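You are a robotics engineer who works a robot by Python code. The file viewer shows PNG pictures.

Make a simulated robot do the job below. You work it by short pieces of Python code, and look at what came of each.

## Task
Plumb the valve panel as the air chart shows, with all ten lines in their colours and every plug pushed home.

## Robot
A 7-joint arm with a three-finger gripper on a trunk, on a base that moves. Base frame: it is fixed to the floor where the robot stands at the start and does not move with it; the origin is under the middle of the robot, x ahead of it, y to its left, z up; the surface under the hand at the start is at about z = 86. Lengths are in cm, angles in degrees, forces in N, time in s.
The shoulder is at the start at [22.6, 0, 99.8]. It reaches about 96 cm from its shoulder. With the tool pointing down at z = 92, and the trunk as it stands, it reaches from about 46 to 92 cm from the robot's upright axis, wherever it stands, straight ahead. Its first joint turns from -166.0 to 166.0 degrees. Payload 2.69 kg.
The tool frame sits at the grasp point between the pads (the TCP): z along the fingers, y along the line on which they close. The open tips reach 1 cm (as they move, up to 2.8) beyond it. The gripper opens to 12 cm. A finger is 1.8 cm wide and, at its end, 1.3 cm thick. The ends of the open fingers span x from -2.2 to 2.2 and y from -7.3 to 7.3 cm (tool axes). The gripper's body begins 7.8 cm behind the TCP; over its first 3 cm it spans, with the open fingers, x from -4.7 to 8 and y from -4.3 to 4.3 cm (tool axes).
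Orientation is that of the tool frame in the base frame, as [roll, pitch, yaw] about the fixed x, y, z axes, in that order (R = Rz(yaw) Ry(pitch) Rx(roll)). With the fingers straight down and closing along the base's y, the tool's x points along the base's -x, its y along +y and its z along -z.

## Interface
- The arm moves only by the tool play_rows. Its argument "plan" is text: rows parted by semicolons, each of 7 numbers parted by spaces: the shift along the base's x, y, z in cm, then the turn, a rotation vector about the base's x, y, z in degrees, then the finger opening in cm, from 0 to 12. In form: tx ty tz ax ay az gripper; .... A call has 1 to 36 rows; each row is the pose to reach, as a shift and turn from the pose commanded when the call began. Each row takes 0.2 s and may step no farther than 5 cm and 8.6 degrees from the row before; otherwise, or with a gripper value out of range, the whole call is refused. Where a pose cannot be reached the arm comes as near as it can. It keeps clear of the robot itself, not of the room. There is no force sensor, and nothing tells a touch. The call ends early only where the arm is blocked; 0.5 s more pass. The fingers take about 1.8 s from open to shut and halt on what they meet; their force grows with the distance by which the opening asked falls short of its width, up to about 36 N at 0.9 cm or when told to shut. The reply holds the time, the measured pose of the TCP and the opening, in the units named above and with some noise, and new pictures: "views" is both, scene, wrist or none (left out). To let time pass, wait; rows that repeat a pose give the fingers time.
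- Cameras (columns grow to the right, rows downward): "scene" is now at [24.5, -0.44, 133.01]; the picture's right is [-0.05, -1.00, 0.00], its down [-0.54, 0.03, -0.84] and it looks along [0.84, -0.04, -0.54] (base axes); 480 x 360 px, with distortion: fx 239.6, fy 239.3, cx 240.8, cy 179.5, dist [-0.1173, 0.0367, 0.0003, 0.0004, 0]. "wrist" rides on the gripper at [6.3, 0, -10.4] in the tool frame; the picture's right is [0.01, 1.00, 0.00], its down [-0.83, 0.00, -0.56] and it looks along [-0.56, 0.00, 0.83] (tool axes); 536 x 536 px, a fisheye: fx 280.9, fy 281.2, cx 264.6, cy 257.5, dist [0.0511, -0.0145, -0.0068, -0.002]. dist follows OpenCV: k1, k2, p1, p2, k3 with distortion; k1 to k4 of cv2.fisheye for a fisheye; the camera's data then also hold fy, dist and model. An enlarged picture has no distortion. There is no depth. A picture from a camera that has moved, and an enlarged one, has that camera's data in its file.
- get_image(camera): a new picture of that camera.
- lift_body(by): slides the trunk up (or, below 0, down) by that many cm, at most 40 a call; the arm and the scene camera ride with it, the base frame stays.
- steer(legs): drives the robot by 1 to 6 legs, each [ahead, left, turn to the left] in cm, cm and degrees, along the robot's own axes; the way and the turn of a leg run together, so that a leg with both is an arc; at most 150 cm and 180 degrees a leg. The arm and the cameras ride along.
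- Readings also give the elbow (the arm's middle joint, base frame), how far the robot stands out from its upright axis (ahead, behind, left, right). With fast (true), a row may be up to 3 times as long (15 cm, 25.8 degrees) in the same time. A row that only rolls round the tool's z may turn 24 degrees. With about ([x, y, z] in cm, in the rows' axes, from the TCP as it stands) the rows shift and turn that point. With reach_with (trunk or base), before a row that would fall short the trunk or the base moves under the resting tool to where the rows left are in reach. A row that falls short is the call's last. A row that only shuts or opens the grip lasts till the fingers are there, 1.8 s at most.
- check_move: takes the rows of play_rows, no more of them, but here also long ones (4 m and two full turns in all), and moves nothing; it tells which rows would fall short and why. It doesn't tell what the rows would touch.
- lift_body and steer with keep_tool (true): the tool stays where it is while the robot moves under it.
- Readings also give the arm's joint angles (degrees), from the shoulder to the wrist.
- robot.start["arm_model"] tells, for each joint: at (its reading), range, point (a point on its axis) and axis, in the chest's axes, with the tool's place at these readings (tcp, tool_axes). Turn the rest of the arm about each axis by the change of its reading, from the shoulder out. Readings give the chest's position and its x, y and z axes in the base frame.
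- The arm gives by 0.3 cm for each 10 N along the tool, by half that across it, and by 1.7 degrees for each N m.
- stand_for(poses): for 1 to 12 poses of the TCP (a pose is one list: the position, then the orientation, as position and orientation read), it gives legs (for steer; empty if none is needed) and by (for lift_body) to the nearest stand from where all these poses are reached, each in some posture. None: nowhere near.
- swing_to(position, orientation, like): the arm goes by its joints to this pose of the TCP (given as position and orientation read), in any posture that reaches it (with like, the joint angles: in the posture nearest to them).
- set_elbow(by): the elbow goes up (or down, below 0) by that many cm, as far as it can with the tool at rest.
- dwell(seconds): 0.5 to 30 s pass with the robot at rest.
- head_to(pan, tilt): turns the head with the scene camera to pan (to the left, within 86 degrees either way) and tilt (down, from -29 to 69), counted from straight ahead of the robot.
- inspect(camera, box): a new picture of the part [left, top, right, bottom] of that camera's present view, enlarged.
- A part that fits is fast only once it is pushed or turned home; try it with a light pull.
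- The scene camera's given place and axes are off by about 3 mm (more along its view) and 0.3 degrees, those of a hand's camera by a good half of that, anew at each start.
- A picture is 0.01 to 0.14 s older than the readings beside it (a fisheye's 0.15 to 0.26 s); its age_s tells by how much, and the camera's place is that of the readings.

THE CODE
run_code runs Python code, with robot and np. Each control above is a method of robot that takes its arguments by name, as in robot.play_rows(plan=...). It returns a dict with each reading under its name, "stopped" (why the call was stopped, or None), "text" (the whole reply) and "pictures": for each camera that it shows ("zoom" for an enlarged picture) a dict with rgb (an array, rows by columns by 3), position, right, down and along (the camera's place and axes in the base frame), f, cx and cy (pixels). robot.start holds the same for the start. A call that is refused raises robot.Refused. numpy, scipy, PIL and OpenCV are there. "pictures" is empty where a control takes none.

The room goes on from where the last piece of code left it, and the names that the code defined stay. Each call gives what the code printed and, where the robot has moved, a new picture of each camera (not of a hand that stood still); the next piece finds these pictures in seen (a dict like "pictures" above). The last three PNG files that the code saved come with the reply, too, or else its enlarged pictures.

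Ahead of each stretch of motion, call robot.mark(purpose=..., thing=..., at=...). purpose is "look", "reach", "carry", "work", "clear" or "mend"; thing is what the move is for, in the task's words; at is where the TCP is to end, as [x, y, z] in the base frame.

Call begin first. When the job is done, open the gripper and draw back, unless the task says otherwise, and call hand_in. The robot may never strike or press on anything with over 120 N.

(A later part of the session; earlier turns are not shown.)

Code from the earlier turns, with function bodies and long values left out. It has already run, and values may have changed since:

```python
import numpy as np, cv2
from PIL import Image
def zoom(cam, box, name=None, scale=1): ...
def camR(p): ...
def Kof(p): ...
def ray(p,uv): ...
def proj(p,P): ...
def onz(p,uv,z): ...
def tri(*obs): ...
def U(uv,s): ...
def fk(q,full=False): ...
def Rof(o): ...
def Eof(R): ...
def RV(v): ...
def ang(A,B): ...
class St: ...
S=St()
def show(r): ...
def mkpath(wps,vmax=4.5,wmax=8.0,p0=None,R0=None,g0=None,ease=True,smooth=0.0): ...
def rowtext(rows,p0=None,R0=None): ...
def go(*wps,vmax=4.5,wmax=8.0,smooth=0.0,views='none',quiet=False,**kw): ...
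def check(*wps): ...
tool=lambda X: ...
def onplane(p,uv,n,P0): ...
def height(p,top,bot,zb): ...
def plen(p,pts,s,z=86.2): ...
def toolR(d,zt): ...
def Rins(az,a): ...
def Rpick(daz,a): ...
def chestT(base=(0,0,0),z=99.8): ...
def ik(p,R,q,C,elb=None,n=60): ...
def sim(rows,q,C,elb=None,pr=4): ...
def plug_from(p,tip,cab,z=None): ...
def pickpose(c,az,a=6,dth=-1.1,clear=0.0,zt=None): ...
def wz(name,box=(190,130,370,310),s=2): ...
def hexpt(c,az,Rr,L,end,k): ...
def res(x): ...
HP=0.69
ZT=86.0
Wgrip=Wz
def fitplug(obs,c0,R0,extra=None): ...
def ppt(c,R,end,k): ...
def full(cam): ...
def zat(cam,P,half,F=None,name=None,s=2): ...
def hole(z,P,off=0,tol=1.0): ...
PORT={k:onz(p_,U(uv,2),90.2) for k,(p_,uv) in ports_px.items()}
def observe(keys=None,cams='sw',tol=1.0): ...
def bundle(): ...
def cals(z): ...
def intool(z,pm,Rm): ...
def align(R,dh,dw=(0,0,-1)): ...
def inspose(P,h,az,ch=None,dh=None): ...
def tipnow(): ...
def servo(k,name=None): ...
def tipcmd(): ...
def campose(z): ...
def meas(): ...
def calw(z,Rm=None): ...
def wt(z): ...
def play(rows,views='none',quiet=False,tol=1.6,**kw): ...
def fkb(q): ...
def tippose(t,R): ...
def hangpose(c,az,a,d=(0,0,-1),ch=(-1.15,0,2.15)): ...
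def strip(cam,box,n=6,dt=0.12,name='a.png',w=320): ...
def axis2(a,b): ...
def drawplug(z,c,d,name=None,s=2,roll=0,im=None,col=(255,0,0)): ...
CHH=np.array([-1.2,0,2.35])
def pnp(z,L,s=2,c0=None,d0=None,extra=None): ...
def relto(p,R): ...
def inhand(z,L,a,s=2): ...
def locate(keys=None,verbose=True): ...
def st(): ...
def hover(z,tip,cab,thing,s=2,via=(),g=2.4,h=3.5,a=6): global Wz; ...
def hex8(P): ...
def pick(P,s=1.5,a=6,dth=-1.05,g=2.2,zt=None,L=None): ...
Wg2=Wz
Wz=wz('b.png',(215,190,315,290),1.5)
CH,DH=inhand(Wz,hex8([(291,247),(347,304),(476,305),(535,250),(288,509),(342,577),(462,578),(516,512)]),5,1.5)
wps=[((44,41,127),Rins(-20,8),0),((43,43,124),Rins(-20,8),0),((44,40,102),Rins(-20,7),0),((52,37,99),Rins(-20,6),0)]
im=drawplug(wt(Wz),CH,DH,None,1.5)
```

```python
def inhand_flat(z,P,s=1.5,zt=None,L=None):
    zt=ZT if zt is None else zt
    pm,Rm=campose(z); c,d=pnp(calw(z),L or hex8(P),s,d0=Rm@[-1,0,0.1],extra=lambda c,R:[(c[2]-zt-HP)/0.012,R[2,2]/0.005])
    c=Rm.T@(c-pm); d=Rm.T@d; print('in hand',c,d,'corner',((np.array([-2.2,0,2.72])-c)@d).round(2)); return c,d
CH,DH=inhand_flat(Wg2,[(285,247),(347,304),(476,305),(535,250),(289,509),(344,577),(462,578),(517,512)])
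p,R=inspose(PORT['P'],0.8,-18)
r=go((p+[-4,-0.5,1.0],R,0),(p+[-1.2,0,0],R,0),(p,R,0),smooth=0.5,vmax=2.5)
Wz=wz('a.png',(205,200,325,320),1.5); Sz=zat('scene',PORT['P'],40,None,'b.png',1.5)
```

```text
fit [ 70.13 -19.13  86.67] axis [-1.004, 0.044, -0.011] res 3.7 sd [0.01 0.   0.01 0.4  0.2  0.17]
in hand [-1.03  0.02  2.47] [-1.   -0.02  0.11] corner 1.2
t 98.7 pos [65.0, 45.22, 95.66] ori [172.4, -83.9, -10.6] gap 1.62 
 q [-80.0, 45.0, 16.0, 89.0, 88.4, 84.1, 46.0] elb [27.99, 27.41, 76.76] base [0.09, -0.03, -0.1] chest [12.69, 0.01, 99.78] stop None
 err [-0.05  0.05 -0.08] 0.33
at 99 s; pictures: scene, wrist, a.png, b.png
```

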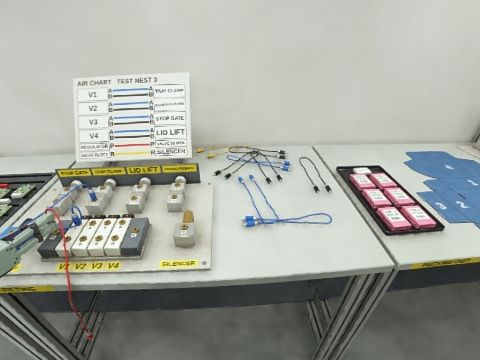

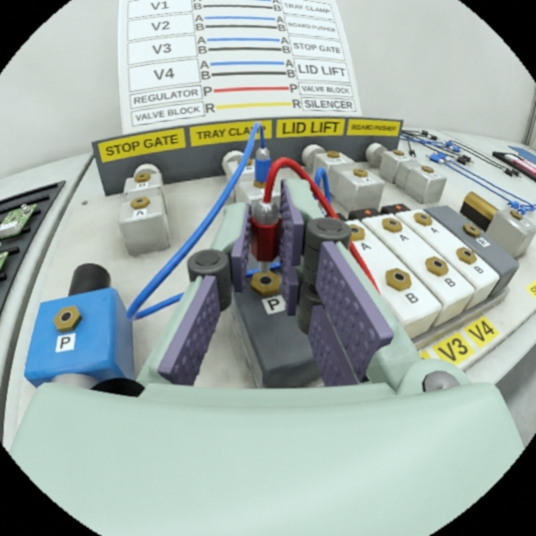

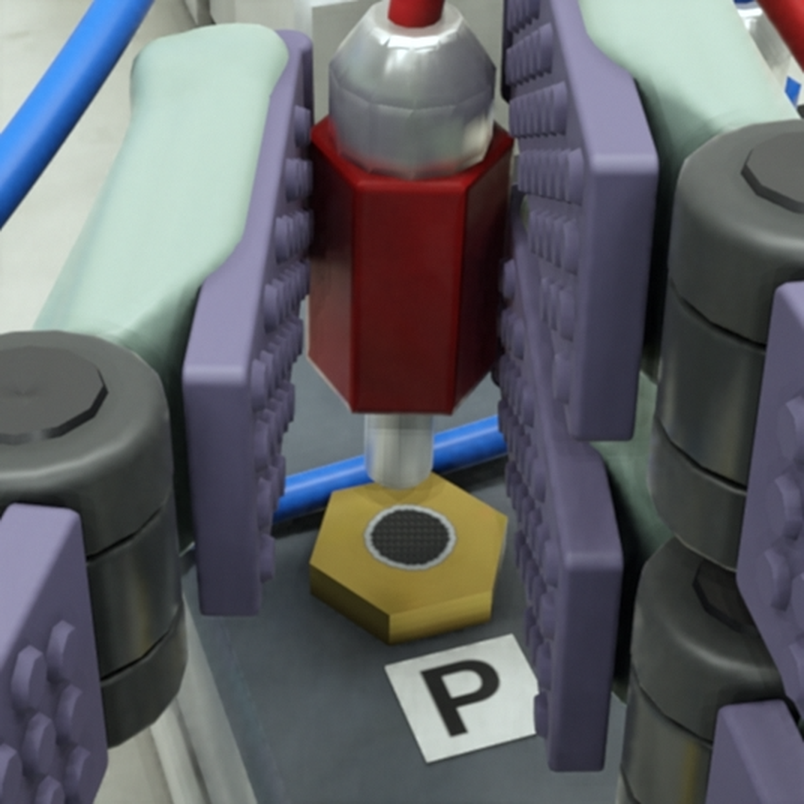

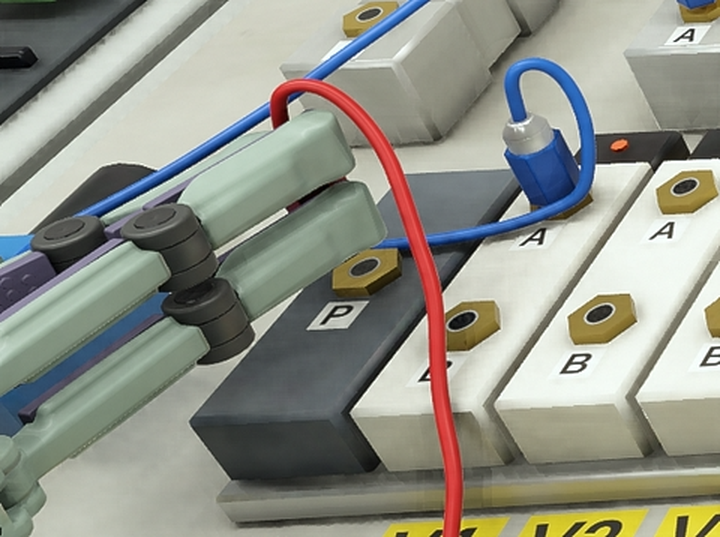

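```python
def tiperr(k,verbose=False):
    sh=locate(verbose=verbose)
    if sh is None: sh=np.zeros(3); print('no ports seen')
    return tipnow()+sh-PORT[k]
def tilt(): return -float(np.dot(S.r['chest axes'][2][:2],PORT['V2A'][:2]/np.linalg.norm(PORT['V2A'][:2])))*1e4
def insert(k,what,deep=2.45,e=None):
    e=tiperr(k,True) if e is None else e; print('before',e); t0=tilt()
    S.home=S.p-e*[0.8,0.8,1]
    robot.mark(purpose='work',thing=what+', push home',at=(S.home-[0,0,1.25]).round(1).tolist())
    go((S.home+[0,0,0.35],None,0),(S.home+[0,0,-0.55],None,0),vmax=0.45,quiet=True)
    e=tiperr(k); print('entering',e,'load',round(tilt()-t0,1))
    if e[2]>-0.15 or np.hypot(e[0],e[1])>0.25:
        print('NOT IN'); globals()['Wz']=wz('a.png',(225,210,305,310),1.5); return False
    S.home[:2]-=0.6*e[:2]; S.t0=t0
    return push(k,what,deep)
def push(k,what,deep=2.45):
    go((S.home+[0,0,-deep],None,0),vmax=0.35,quiet=True,tol=2.2); e=tiperr(k); print('pushed',e,'load',round(tilt()-S.t0,1),'give',np.array(S.r['position'])-S.p)
    if e[2]>-1.08 and deep<2.7:
        go((S.home+[0,0,-deep-0.4],None,0),vmax=0.25,quiet=True,tol=2.2); e=tiperr(k); print('pushed',e,'load',round(tilt()-S.t0,1),'give',np.array(S.r['position'])-S.p)
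    z1=zoom('wrist',(225,210,305,310))
    robot.mark(purpose='work',thing=what+', light pull',at=(S.home-[0,0,0.75]).round(1).tolist())
    go((S.home+[0,0,-0.75],None,0),vmax=0.7,quiet=True); e=tiperr(k); ld=tilt()-S.t0; print('pulled',e,'load',round(ld,1),'give',np.array(S.r['position'])-S.p,'gap',S.r['finger_gap'])
    z2=zoom('wrist',(225,210,305,310)); Image.fromarray(np.hstack([z1['rgb'],z2['rgb']])).save('a.png')
    ok=e[2]<-1.02 and ld<-3; print('HOLDS' if ok else 'LOOSE?'); return ok
ok=insert('P','red plug in valve block P')
Sh=zoom('scene',[20,265,140,355],'b.png',1.5)
```

```text
shift [-0.06 -0.01 -0.14] {'SG_A': 0.04, 'P': 0.02, 'V3A': 0.01, 'V4A': 0.02, 'V2B': 0.01, 'V3B': 0.01, 'V4B': 0.01, 'R': 0.02, 'REG': 0.03}
before [0.08 0.07 0.74]
entering [ 0.05 -0.02 -0.3 ] load 3.1
pushed [ 0.05 -0.05 -1.08] load 18.8 give [-0.03 -0.02  1.06]
pushed [ 0.07 -0.03 -1.09] load 25.1 give [-0.05 -0.02  1.44]
pulled [ 0.03 -0.06 -1.08] load -6.3 give [ 0.08 -0.07 -0.43] gap 1.62
HOLDS
at 107 s; pictures: scene, wrist, a.png, b.png
```

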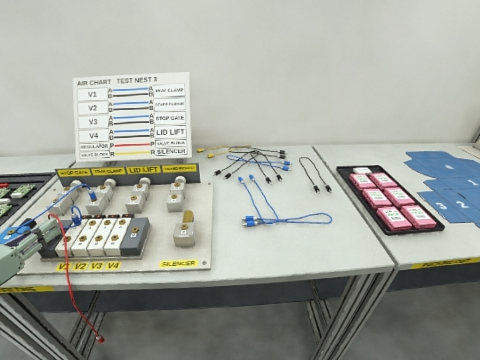

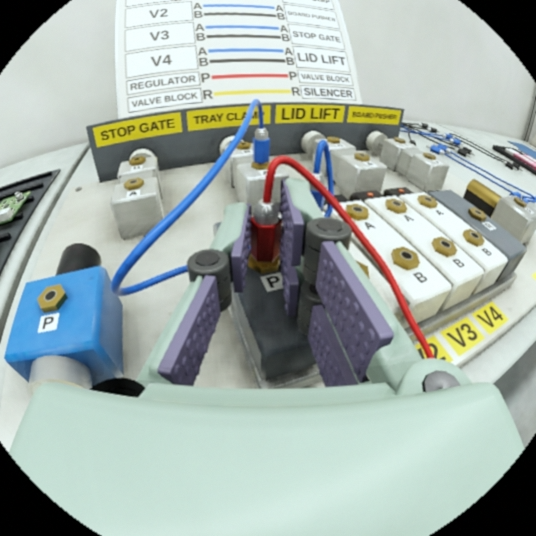

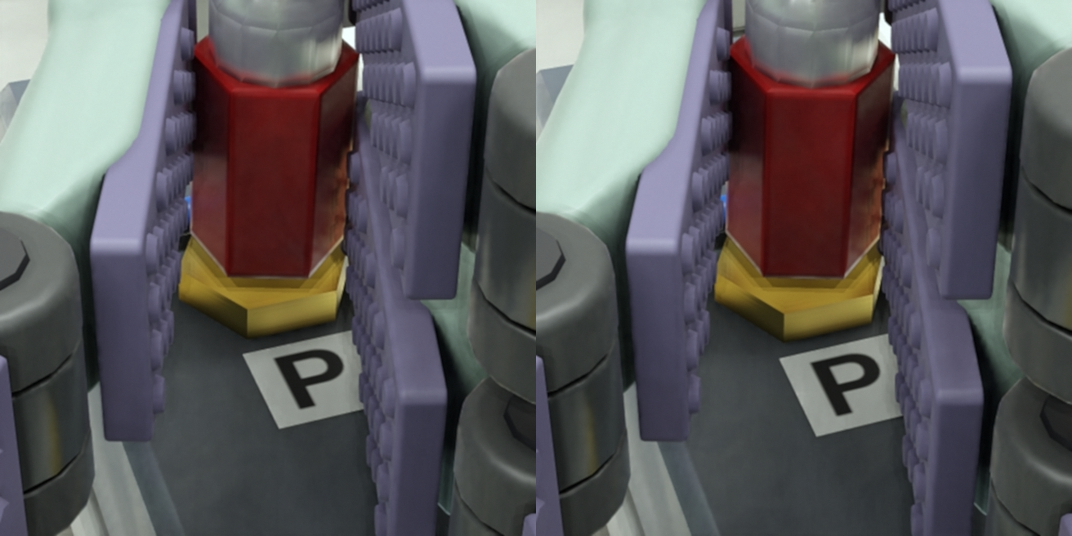

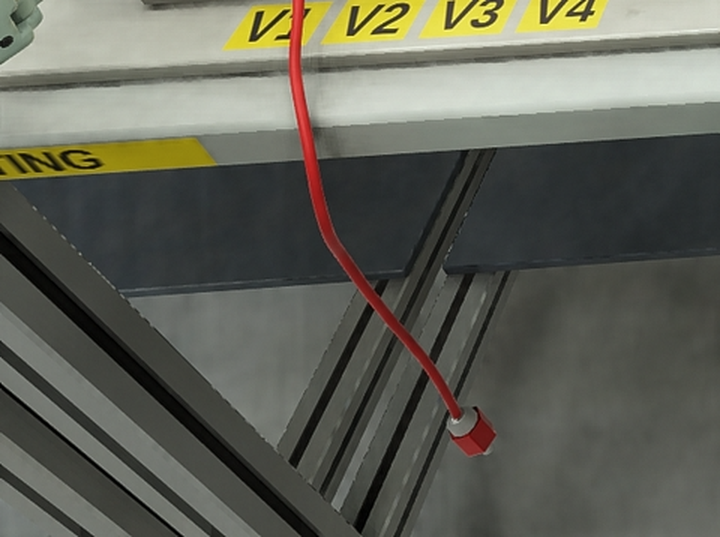

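```python
pz=S.home+[0,0,-1.2]
robot.mark(purpose='mend',thing='red plug in valve block P, grip higher for the last push',at=(pz+[0,0,0.45]).round(1).tolist())
play([(pz,S.R,0),(pz,S.R,2.1)],quiet=True); z1=zoom('wrist',(225,210,305,310))
go((pz+[0,0,0.45],None,2.1),quiet=True); z2=zoom('wrist',(225,210,305,310))
Image.fromarray(np.hstack([z1['rgb'],z2['rgb']])).save('a.png')
```

```text
at 108 s; pictures: scene, wrist, a.png
```

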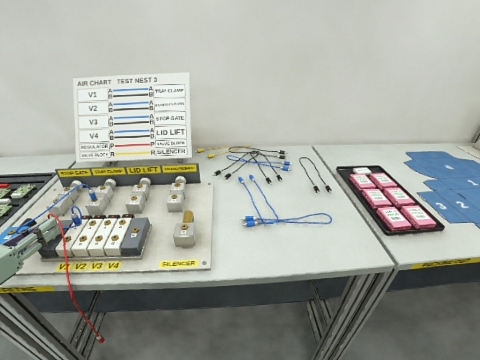

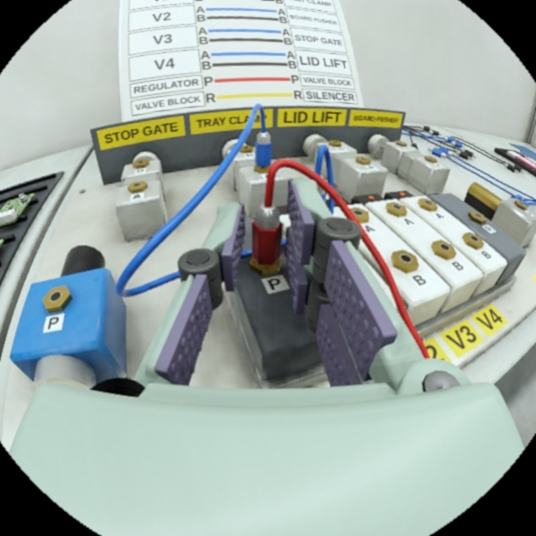

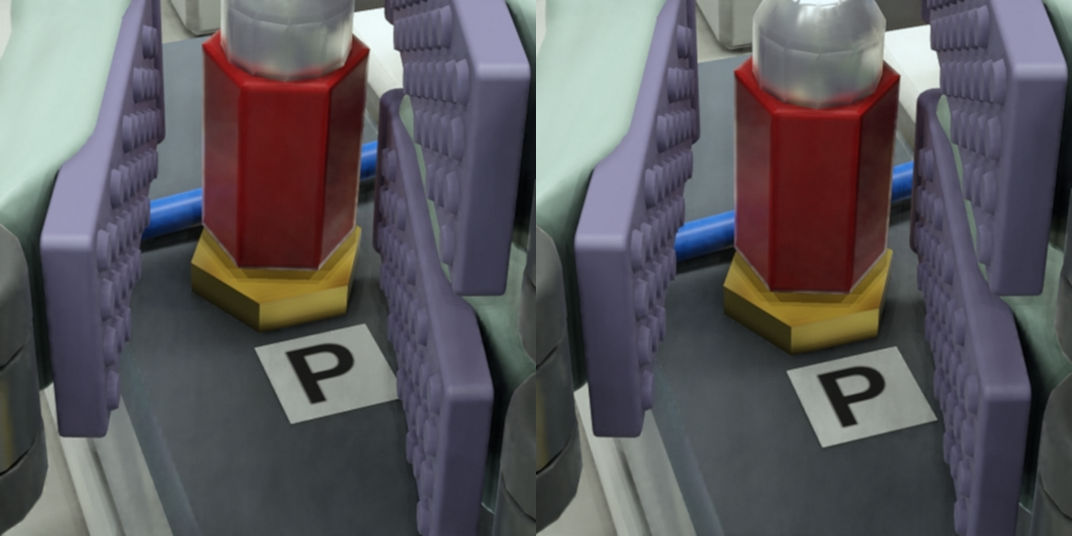

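```python
go((None,None,0),quiet=True); z1=zoom('wrist',(225,210,305,310)); pa=S.p.copy(); e0=tiperr('P')
go((pa+[0,0,-1.25],None,0),vmax=0.35,quiet=True,tol=2.2); z2=zoom('wrist',(225,210,305,310)); print(tiperr('P')-e0,tilt()-S.t0,np.array(S.r['position'])-S.p)
Image.fromarray(np.hstack([z1['rgb'],z2['rgb']])).save('a.png')
```

```text
[-0.   -0.04 -0.26] 14.329457462025989 [-0.07 -0.09  1.12]
at 110 s; pictures: scene, wrist, a.png
```

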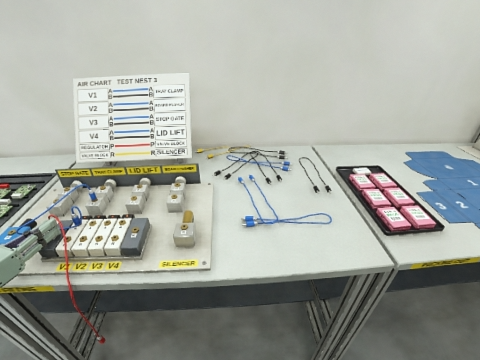

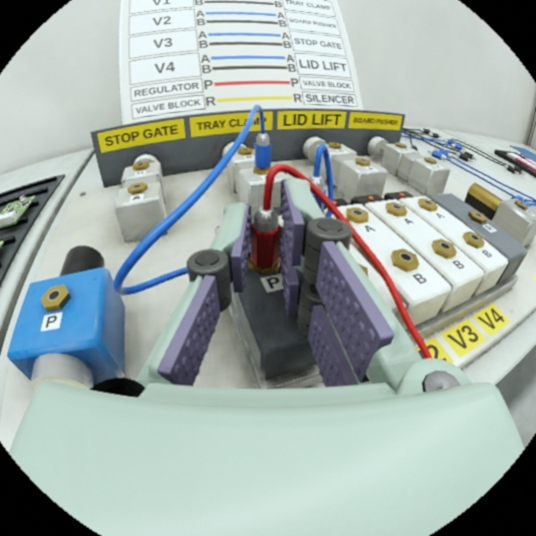

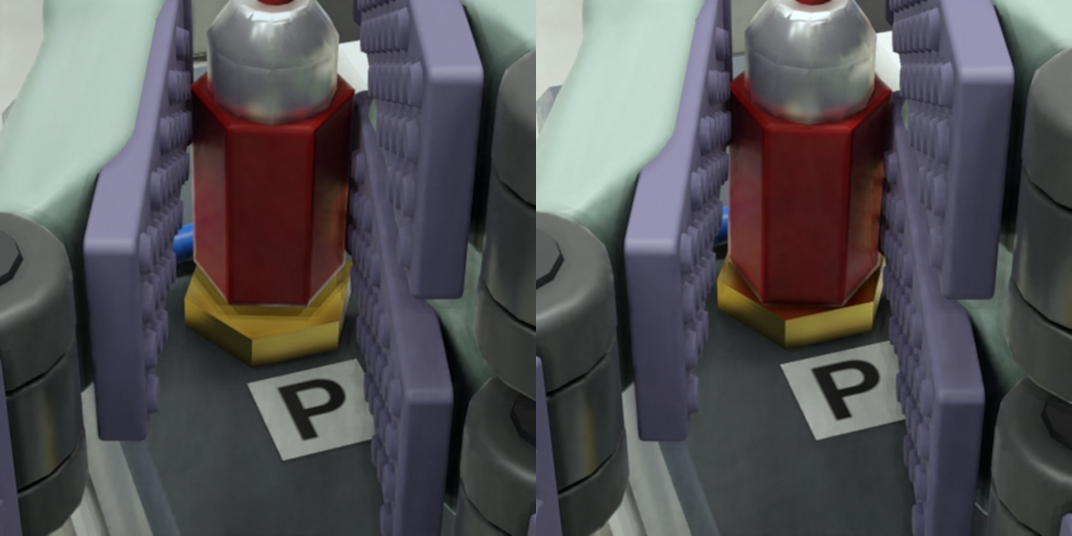

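```python
pz=pa+[0,0,-0.25]; back=pz-S.R[:,2]*6+[0,0,0.6]
robot.mark(purpose='clear',thing='red plug in valve block P',at=back.round(1).tolist())
play([(pa+[0,0,-0.7],S.R,0),(pz,S.R,0),(pz,S.R,2.4)],quiet=True)
go((back,None,3.0),quiet=True,vmax=3)
def gaps(keys,name='a.png',cam='wrist',half=22):
    F=full(cam); ims=[]
    for k in keys:
        z=zat(cam,PORT[k]+[0,0,0.5],half if cam=='wrist' else 40,F); im=z['rgb']
        if cam=='scene':
            u,v=proj(cals(z),PORT[k]+[0,0,0.8]).round().astype(int); u=np.clip(u,60,420); v=np.clip(v,60,298); im=im[v-60:v+60,u-60:u+60]
        ims.append(np.array(Image.fromarray(im).resize((360,360),Image.LANCZOS)))
    while len(ims)%3 and len(ims)>3: ims.append(ims[0]*0)
    Image.fromarray(np.vstack([np.hstack(ims[i:i+3]) for i in range(0,len(ims),3)])).save(name)
gaps(['P','V1A','TC_A']); gaps(['P','V1A','TC_A'],'b.png','scene')
Sh=zoom('scene',[20,265,140,355],'c.png',1.5)
```

```text
at 113 s; pictures: scene, wrist, a.png, b.png, c.png
```

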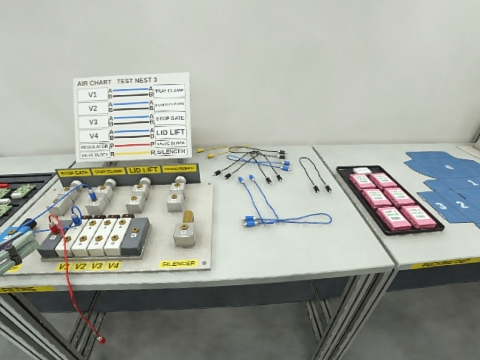

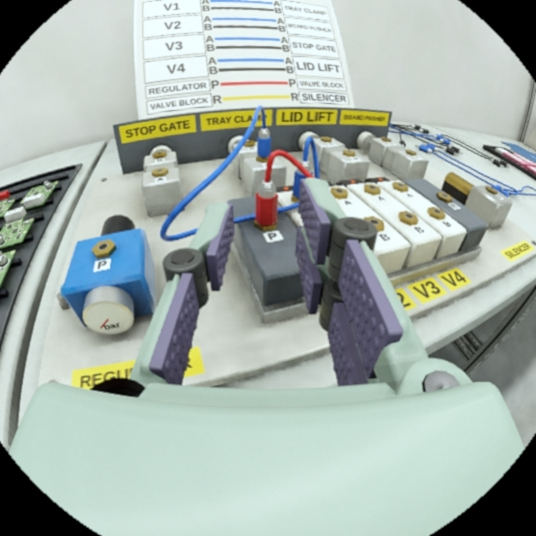

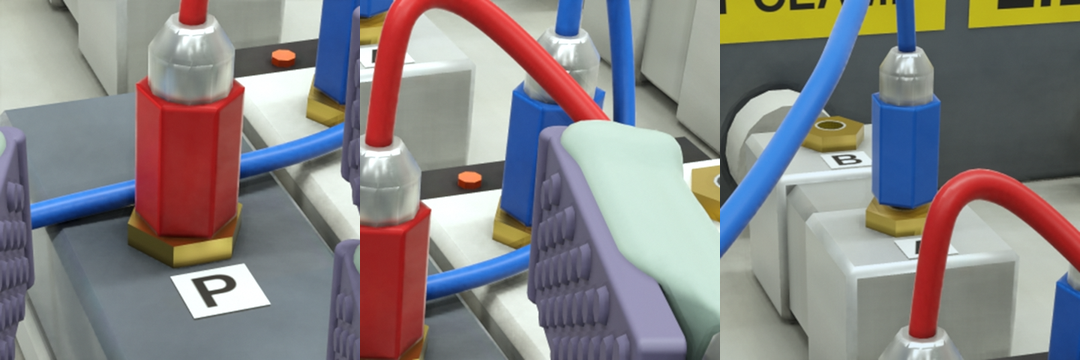

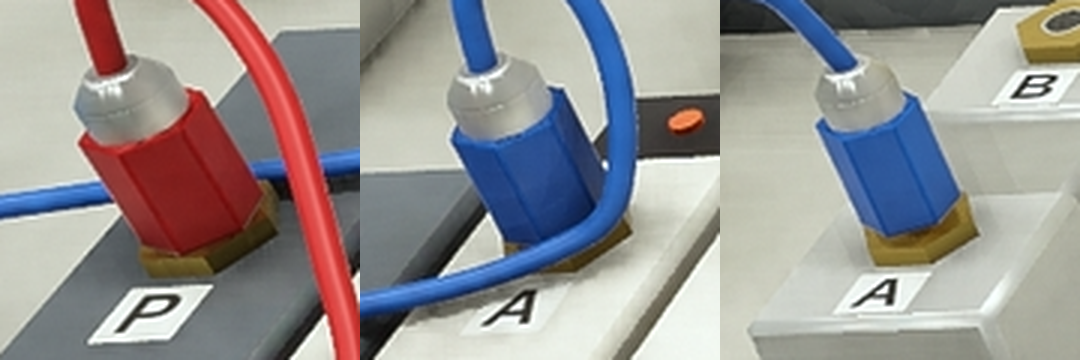

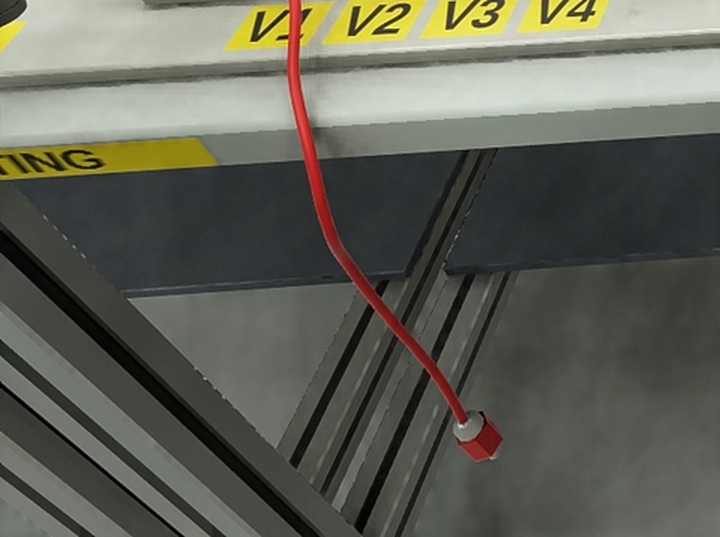

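```python
def tohang(z,uv,thing,s=1.5,x=55.5,az=0):
    c=onplane(cals(z),U(uv,s),np.array([1.,0,0]),np.array([x,0,0])); print('guess',c)
    ph,Rh_=hangpose(c,az,40,ch=CHH); pre=ph-Rh_[:,2]*6
    wps=[((50,S.p[1]+1,94),Rins(-12,14),3.5),((45,c[1]+2,78),Rins(az-4,32),4.5),(pre,Rh_,4.5)]
    r=robot.check_move(plan=rowtext(mkpath(wps,9,16)[:36]))
    if 'every row' not in r['text']: print(r['text']); return
    robot.mark(purpose='reach',thing=thing,at=ph.round(1).tolist())
    go(*wps,smooth=0.8)
    global Wz,Sz; Wz=wz('a.png',(200,120,340,260),1.5); Sz=zat('scene',c,40,None,'b.png',1.5)
tohang(Sh,(481,440),'red line, hanging plug')
```

```text
guess [55.5  39.25 57.76]
t 115.2 pos [49.82, 39.14, 64.06] ori [-179.9, -50.0, -0.3] gap 4.54 
 q [-100.4, 6.7, 25.2, 113.9, 128.8, 97.8, 57.3] elb [22.88, 7.64, 64.35] base [0.09, -0.03, -0.1] chest [12.68, -0.01, 99.76] stop None
 err [-0.05 -0.11  0.01] 0.23
at 115 s; pictures: scene, wrist, a.png, b.png
```

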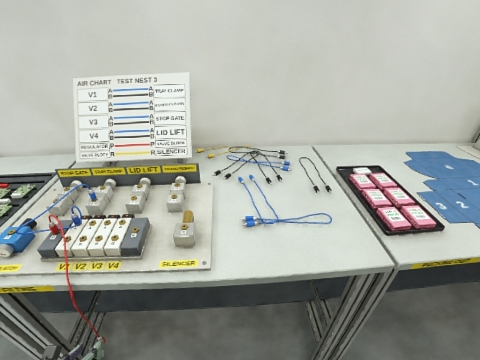

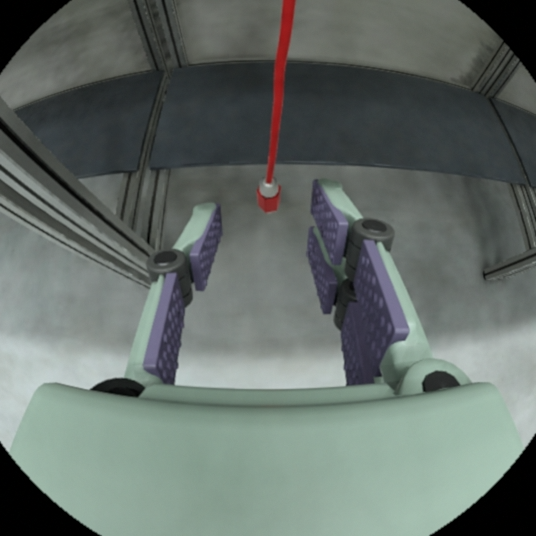

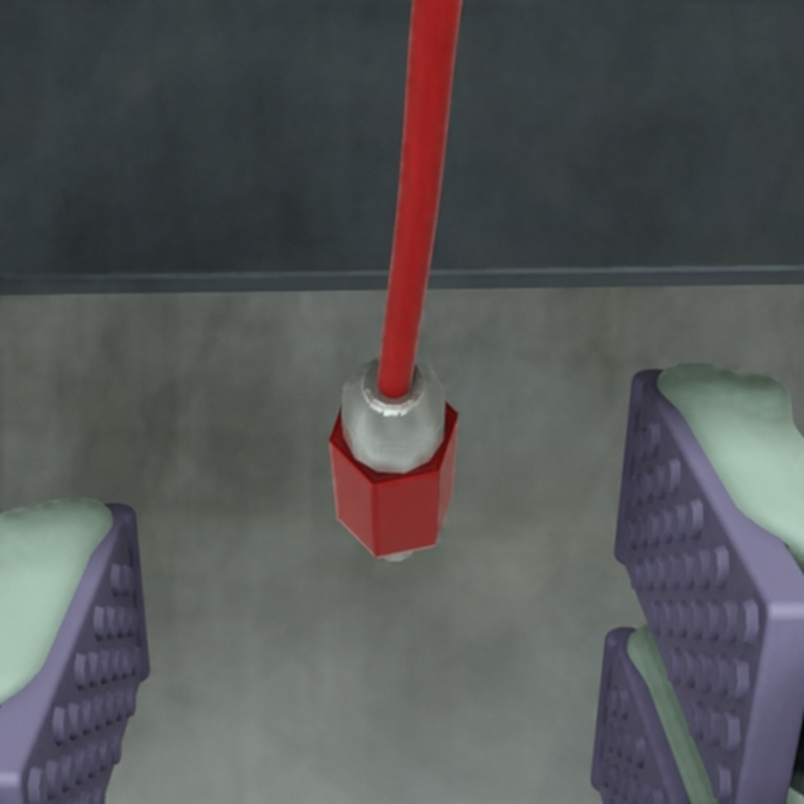

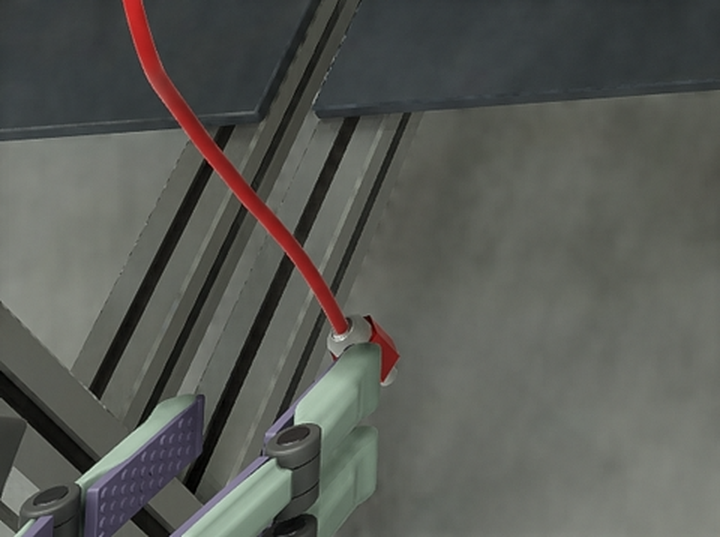

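```python
CHH=np.array([-1.35,0,2.35])
def grabhang(L,js=None,s=1.5,az=0,a=40,dry=False):
    ex=None
    if js is not None:
        zs=cals(Sz); v=ray(zs,U(js,s)); ex=lambda c,R:list(np.cross(v,c-R[:,2]*2.15-zs['position'])/0.12)
        c,d=pnp(calw(Wz),L,s,d0=(0,0,-1))
    c,d=pnp(calw(Wz),L,s,d0=(0,0,-1),extra=ex)
    S.hc,S.hd=c,d
    if dry: return
    ph,R=hangpose(c,az,a,d=d,ch=CHH); pm,Rm=meas(); ph=ph+0.6*(S.p-pm)
    go((ph-R[:,2]*2.5,R,3.0),(ph,R,2.6),vmax=2.0,smooth=0.4,quiet=True); r=go((None,None,0),quiet=True); print('gap',r['finger_gap'],r['joint angles'])
    globals()['Wz']=wz('a.png',(225,200,305,280),1.5)
grabhang([(-1,0,(330,440)),(-1,1,(373,482)),(-1,2,(440,470)),(-1,3,(458,413)),(1,0,(337,517)),(1,1,(376,556)),(1,2,(436,545)),(-2.15,None,(395,384))],(342,329))
```

```text
fit [55.42 38.77 58.38] axis [0.03, -0.018, -0.999] res 1.2 sd [0.09 0.01 0.17 0.35 0.5  0.68]
fit [55.32 38.78 58.56] axis [0.037, -0.019, -0.999] res 1.6 sd [0.07 0.01 0.13 0.34 0.44 0.68]
gap 1.51 [-96.7, 6.2, 26.8, 108.2, 129.3, 89.9, 57.7]
at 118 s; pictures: scene, wrist, a.png
```

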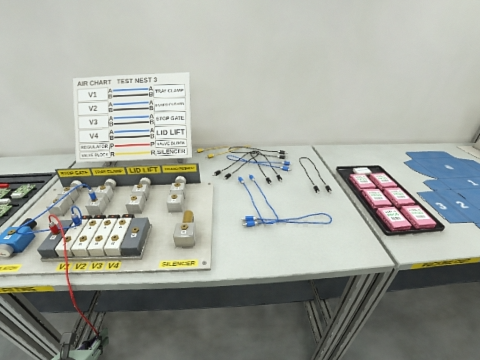

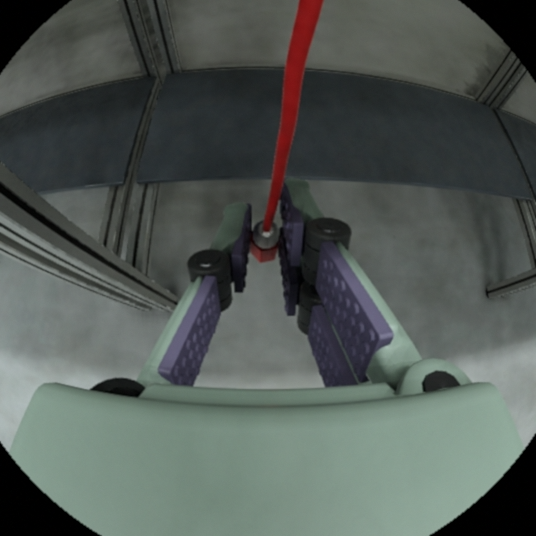

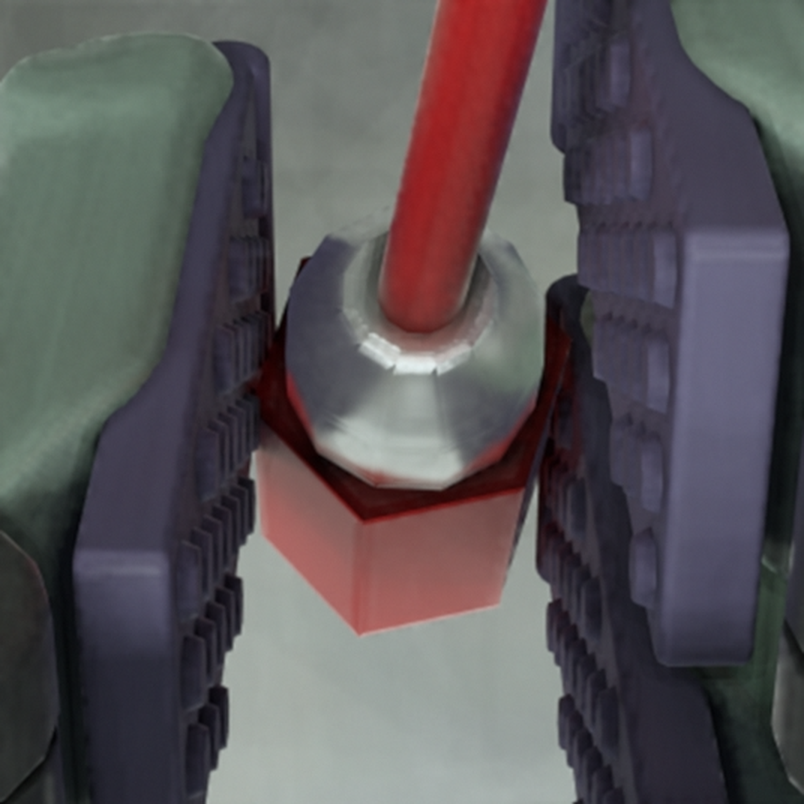

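```python
CH,DH=inhand(Wz,[(-1,-1,(302,259)),(-1,0,(256,410)),(-1,1,(365,520)),(-1,2,(523,489)),(-1,3,(572,338)),(1,0,(262,535)),(1,1,(359,635)),(1,2,(499,604)),(-2.15,None,(422,297))],40,1.5)
p,R=inspose(PORT['REG'],1.8,0)
wps=[((49,41,69),None,0),((47,48,88),None,0),((49,58,104),R,0),((57,60,112),R,0),((65,58,107),R,0),(p,R,0)]
check(*wps)
robot.mark(purpose='carry',thing='red line, second plug to regulator P',at=(p-[0,0,3.1]).round(1).tolist())
r=go(*wps,smooth=1.2,vmax=4)
Wz=wz('a.png',(205,190,325,310),1.5); Sz=zoom('scene',[0,170,160,290],'b.png',2)
```

```text
fit [-1.34  0.01  2.32] axis [-0.761, -0.027, 0.648] res 2.1 sd [0.03 0.   0.04 0.22 0.17 0.15]
a 40.4 finger corner along plug 0.91 tip [-3.17 -0.05  3.88]
every row is in reach
t 122.4 pos [66.73, 56.69, 98.17] ori [177.6, -49.7, 1.7] gap 1.51 
 q [-85.8, 75.7, 38.4, 66.1, 100.5, 85.9, 30.8] elb [27.61, 35.18, 93.97] base [0.09, -0.03, -0.1] chest [12.68, -0.01, 100.11] stop None
 err [ 0.05 -0.02  0.19] 0.2
at 122 s; pictures: scene, wrist, a.png, b.png
```

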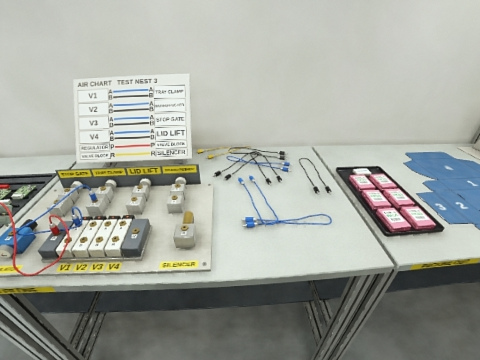

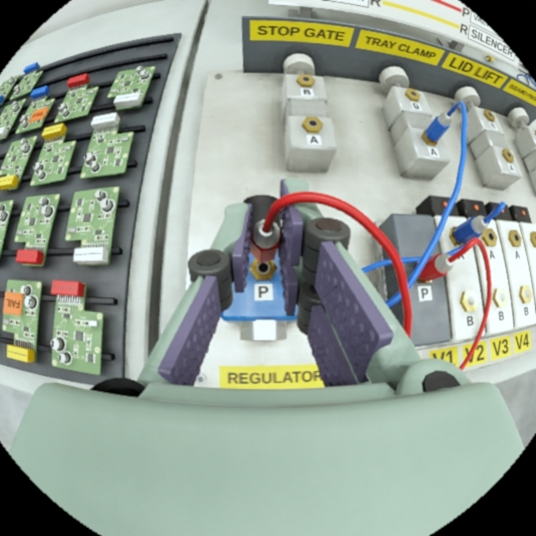

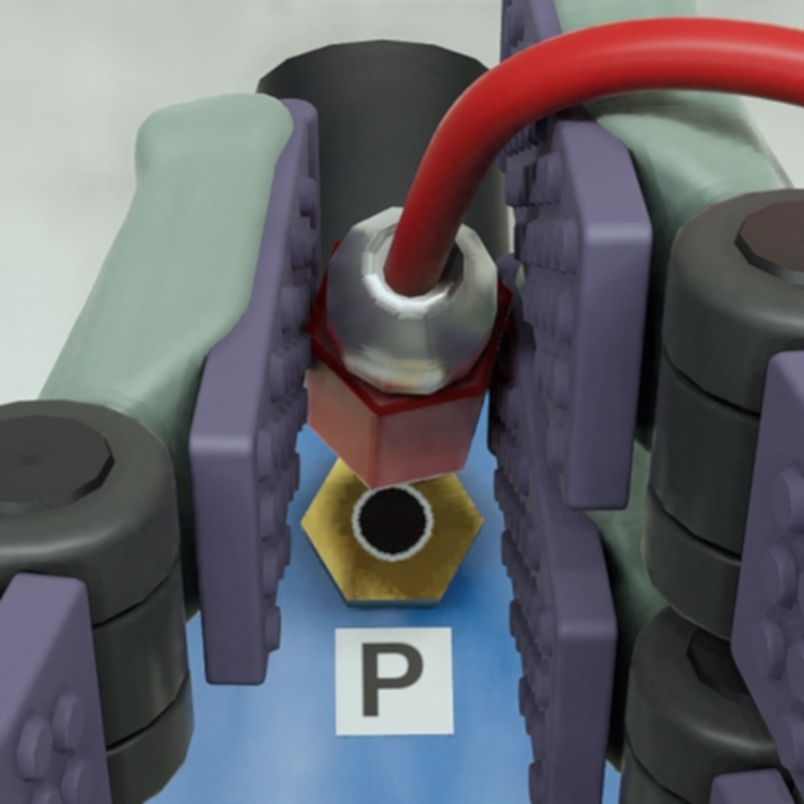

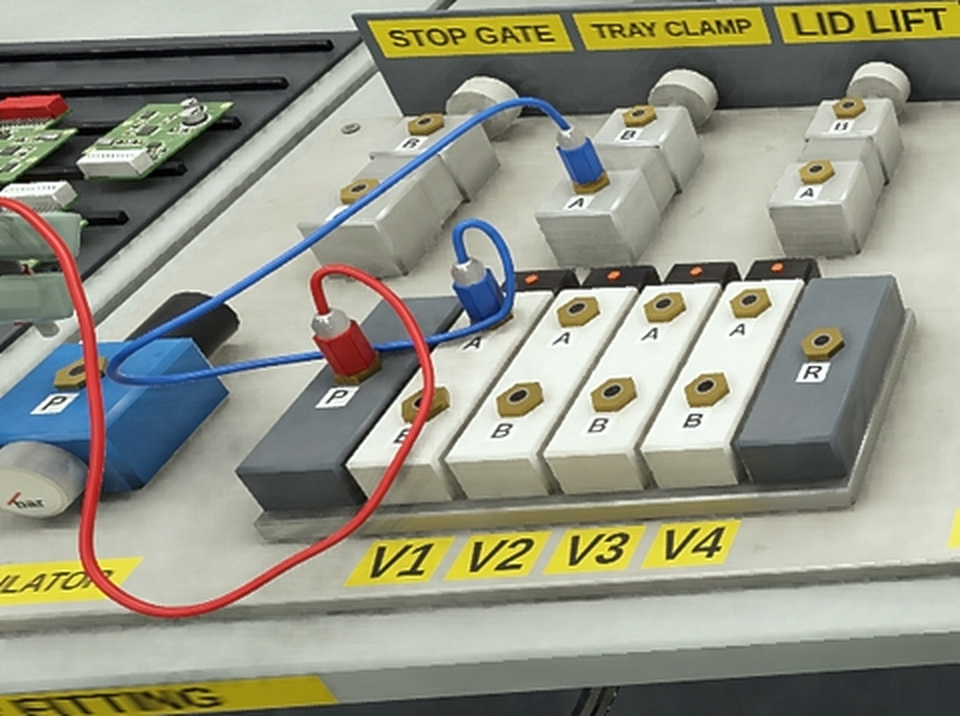

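```python
def aim(k):
    sh=locate(verbose=True); sh=np.zeros(3) if sh is None else sh
    z=calw(zat('wrist',PORT[k],40)); h=hole(z,PORT[k],sh,0.6)
    if h and h[2]>0.2:
        z['position']=z['position']+sh; P=onz(z,h[0],PORT[k][2]); print('own hole',P-PORT[k],round(h[2],2))
        if np.linalg.norm(P-PORT[k])<0.25: PORT[k]=0.7*P+0.3*PORT[k]
    return tipnow()+sh-PORT[k]
def push(k,what,deep=2.55):
    go((S.home+[0,0,-deep],None,0),vmax=0.35,quiet=True,tol=2.2); e=tiperr(k); print('pushed',e,'load',round(tilt()-S.t0,1),'give',np.array(S.r['position'])-S.p)
    if e[2]>-1.24:
        go((S.home+[0,0,-deep-0.45],None,0),vmax=0.25,quiet=True,tol=2.4); e=tiperr(k); print('pushed',e,'load',round(tilt()-S.t0,1),'give',np.array(S.r['position'])-S.p)
    z1=zoom('wrist',(225,210,305,310)); S.depth=-e[2]; S.seat=S.home+[0,0,-min(1.45,max(1.2,S.depth+0.05))]
    robot.mark(purpose='work',thing=what+', light pull',at=(S.seat+[0,0,0.4]).round(1).tolist())
    go((S.seat+[0,0,0.4],None,0),vmax=0.7,quiet=True); e=tiperr(k); ld=tilt()-S.t0; print('pulled',e,'load',round(ld,1),'give',np.array(S.r['position'])-S.p,'gap',S.r['finger_gap'])
    z2=zoom('wrist',(225,210,305,310)); Image.fromarray(np.hstack([z1['rgb'],z2['rgb']])).save('a.png')
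    ok=e[2]<-S.depth+0.15 and S.depth>1.05; print('HOLDS' if ok else 'LOOSE?'); return ok
ok=insert('REG','red plug in regulator P',deep=2.55,e=aim('REG'))
```

```text
shift [0.14 0.06 0.02] {'SG_A': 0.01, 'SG_B': 0.05, 'V2A': 0.08, 'V2B': 0.05}
before [0.27 0.02 2.1 ]
entering [ 0.15 -0.02 -0.55] load 3.1
pushed [-0.05 -0.   -1.39] load 16.6 give [-0.15 -0.04  1.42]
pulled [ 0.07 -0.09 -1.39] load -2.7 give [ 0.03 -0.06 -0.13] gap 1.51
HOLDS
at 127 s; pictures: scene, wrist, a.png
```

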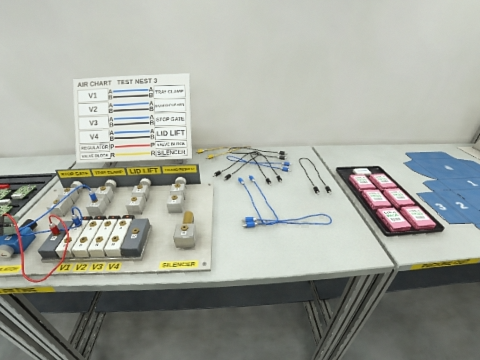

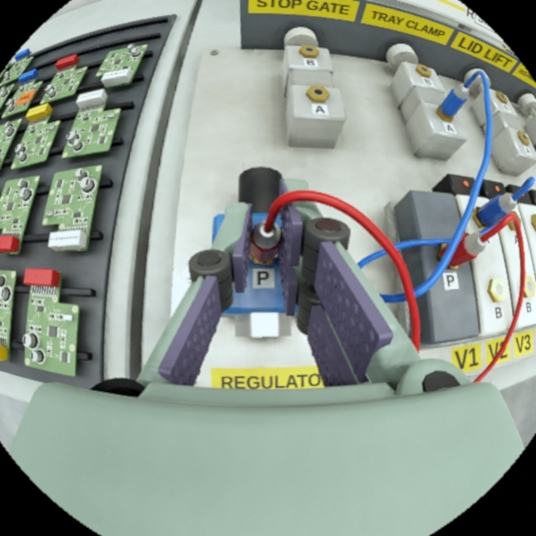

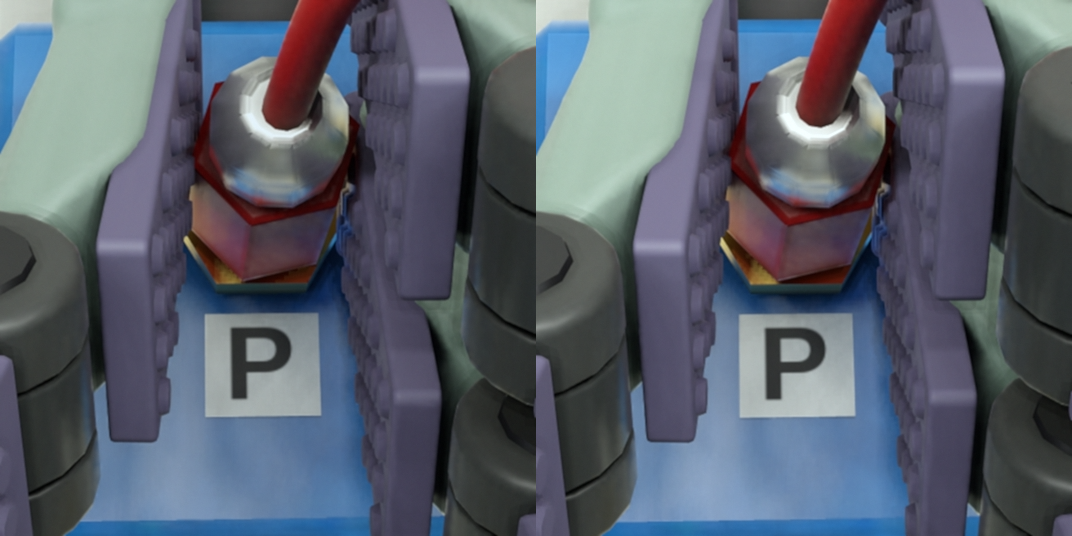

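```python
def release(what,g=2.6,dist=6,then=(),mark=None):
    back=S.seat-S.R[:,2]*dist+[0,0,0.4]
    robot.mark(purpose='clear',thing=what,at=back.round(1).tolist())
    play([(S.seat,S.R,0),(S.seat,S.R,g)],quiet=True)
    if not then: go((back,None,g),vmax=3,quiet=True)
    else:
        go((back,None,g),vmax=3,quiet=True)
        if mark: robot.mark(**mark)
        go(*then,smooth=1.0)
def reppose(k,az,a=42,gap=0.15):
    return hangpose(PORT[k]+[0,0,1.1+gap],az,a,ch=(-1.35,0,2.3))
p,R=reppose('TC_A',15)
release('red plug in regulator P',then=[((66,52,106),Rins(5,42),3),((73,40,105),R,3),(p-R[:,2]*3.5,R,3)],mark=dict(purpose='mend',thing='blue plug in tray clamp A, last push',at=p.round(1).tolist()))
Wz=wz('a.png',(195,130,335,270),1.5); gaps(['REG','P','V1A'],'b.png','scene')
```

```text
t 130.9 pos [77.34, 39.63, 97.3] ori [-179.7, -47.8, 14.6] gap 2.94 
 q [-79.8, 73.6, 51.3, 95.9, 120.8, 82.8, -15.1] elb [31.25, 34.24, 91.14] base [0.09, -0.03, -0.1] chest [12.53, 0.06, 99.41] stop None
 err [-0.03  0.15 -0.08] 0.33
at 131 s; pictures: scene, wrist, a.png, b.png
```

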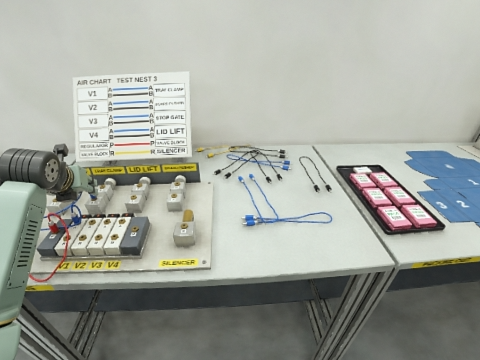

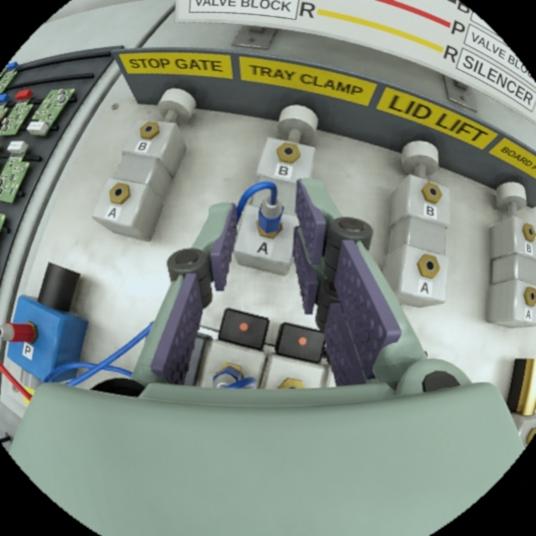

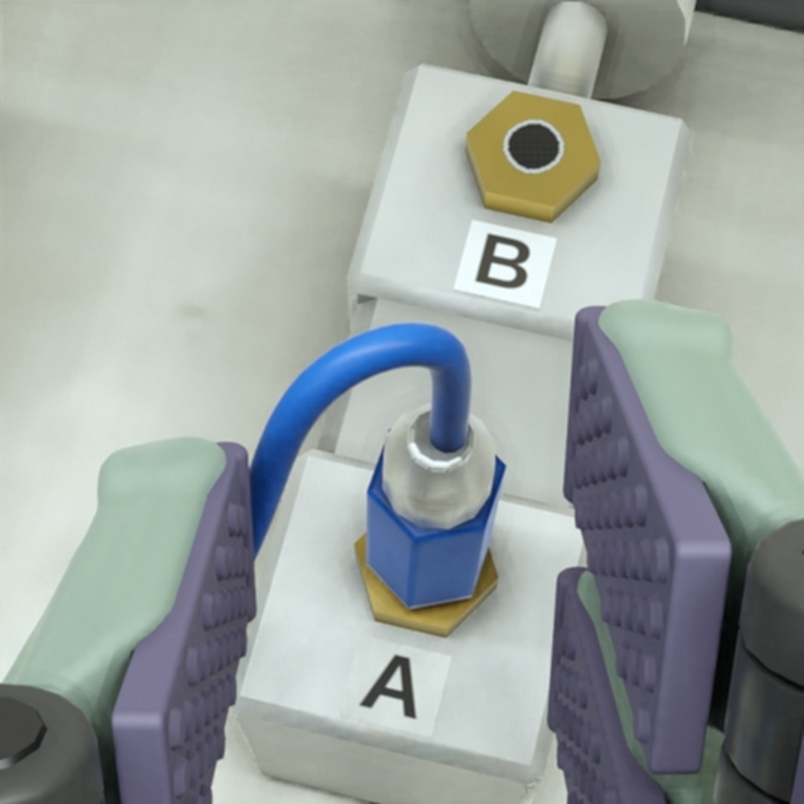

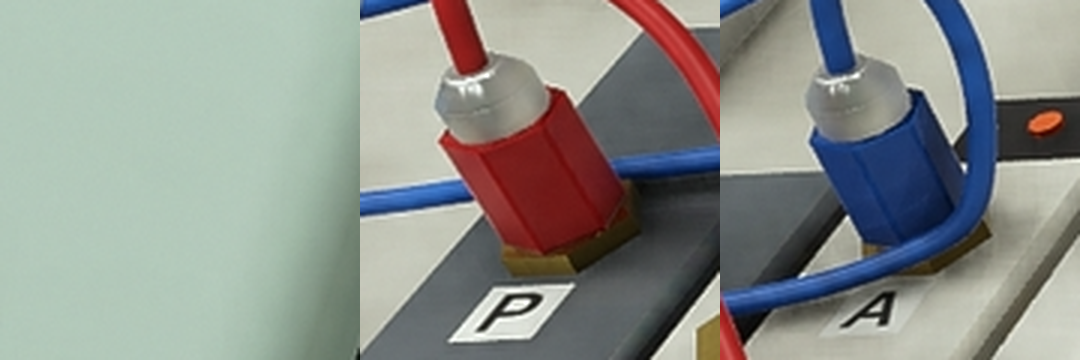

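```python
def repush(k,az,a=42,gap=0.15,g=2.6):
    p,R=reppose(k,az,a,gap); sh=locate(); pm,Rm=meas(); p=p+0.8*(S.p-pm-sh)
    go((p,R,g),vmax=1.5,quiet=True); t0=tilt(); go((None,None,0),quiet=True); z1=zoom('wrist',(225,210,305,310)); s0=meas()[0]+locate(verbose=False)
    go((p+[0,0,-1.35],None,0),vmax=0.35,quiet=True,tol=2.2); z2=zoom('wrist',(225,210,305,310)); s1=meas()[0]+locate(verbose=False)
    print('moved',s1-s0,'load',tilt()-t0,'give',np.array(S.r['position'])-S.p,'gap',S.r['finger_gap']); S.seat=p+[0,0,-0.2]
    Image.fromarray(np.hstack([z1['rgb'],z2['rgb']])).save('a.png')
repush('TC_A',15)
```

```text
shift [-0.01  0.11  0.19] {'SG_A': 0.02, 'SG_B': 0.06, 'TC_B': 0.02, 'LL_A': 0.02, 'LL_B': 0.06}
moved [-0.13 -0.02 -0.22] load 16.08413322678718 give [-0.26 -0.08  1.24] gap 1.53
at 135 s; pictures: scene, wrist, a.png
```

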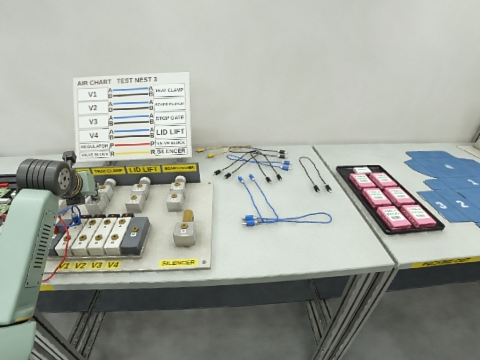

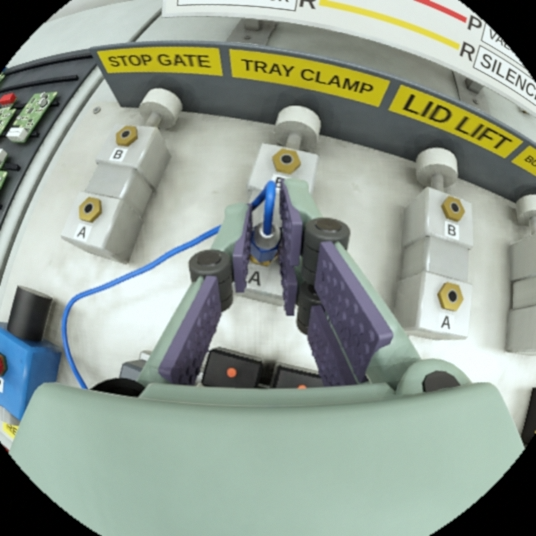

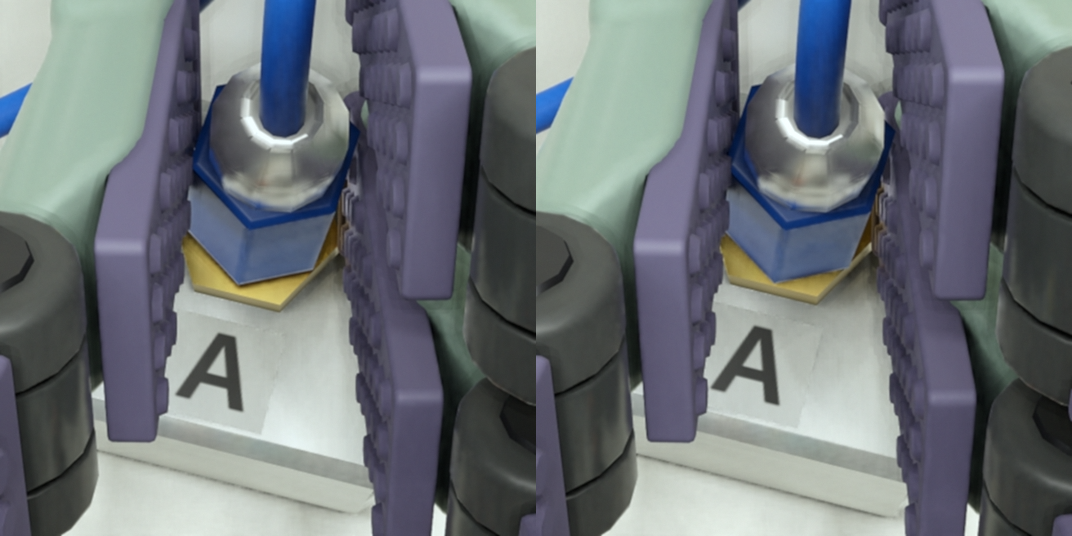

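```python
p,R=reppose('V1A',5)
release('blue plug in tray clamp A',dist=7,then=[((68,40,101),R,3),(p-R[:,2]*6,R,3),(p-R[:,2]*3.5,R,3)],mark=dict(purpose='mend',thing='blue plug in V1 A, last push',at=p.round(1).tolist()))
Wz=wz('a.png',(195,130,335,270),1.5)
```

```text
t 138.1 pos [66.85, 40.11, 97.55] ori [-180.0, -48.3, 5.1] gap 3.05 
 q [-92.1, 66.6, 46.0, 106.6, 108.9, 88.2, -2.0] elb [23.79, 34.09, 87.94] base [0.09, -0.03, -0.1] chest [12.47, 0.04, 99.85] stop None
 err [-0.13  0.22  0.17] 0.32
at 138 s; pictures: scene, wrist, a.png
```

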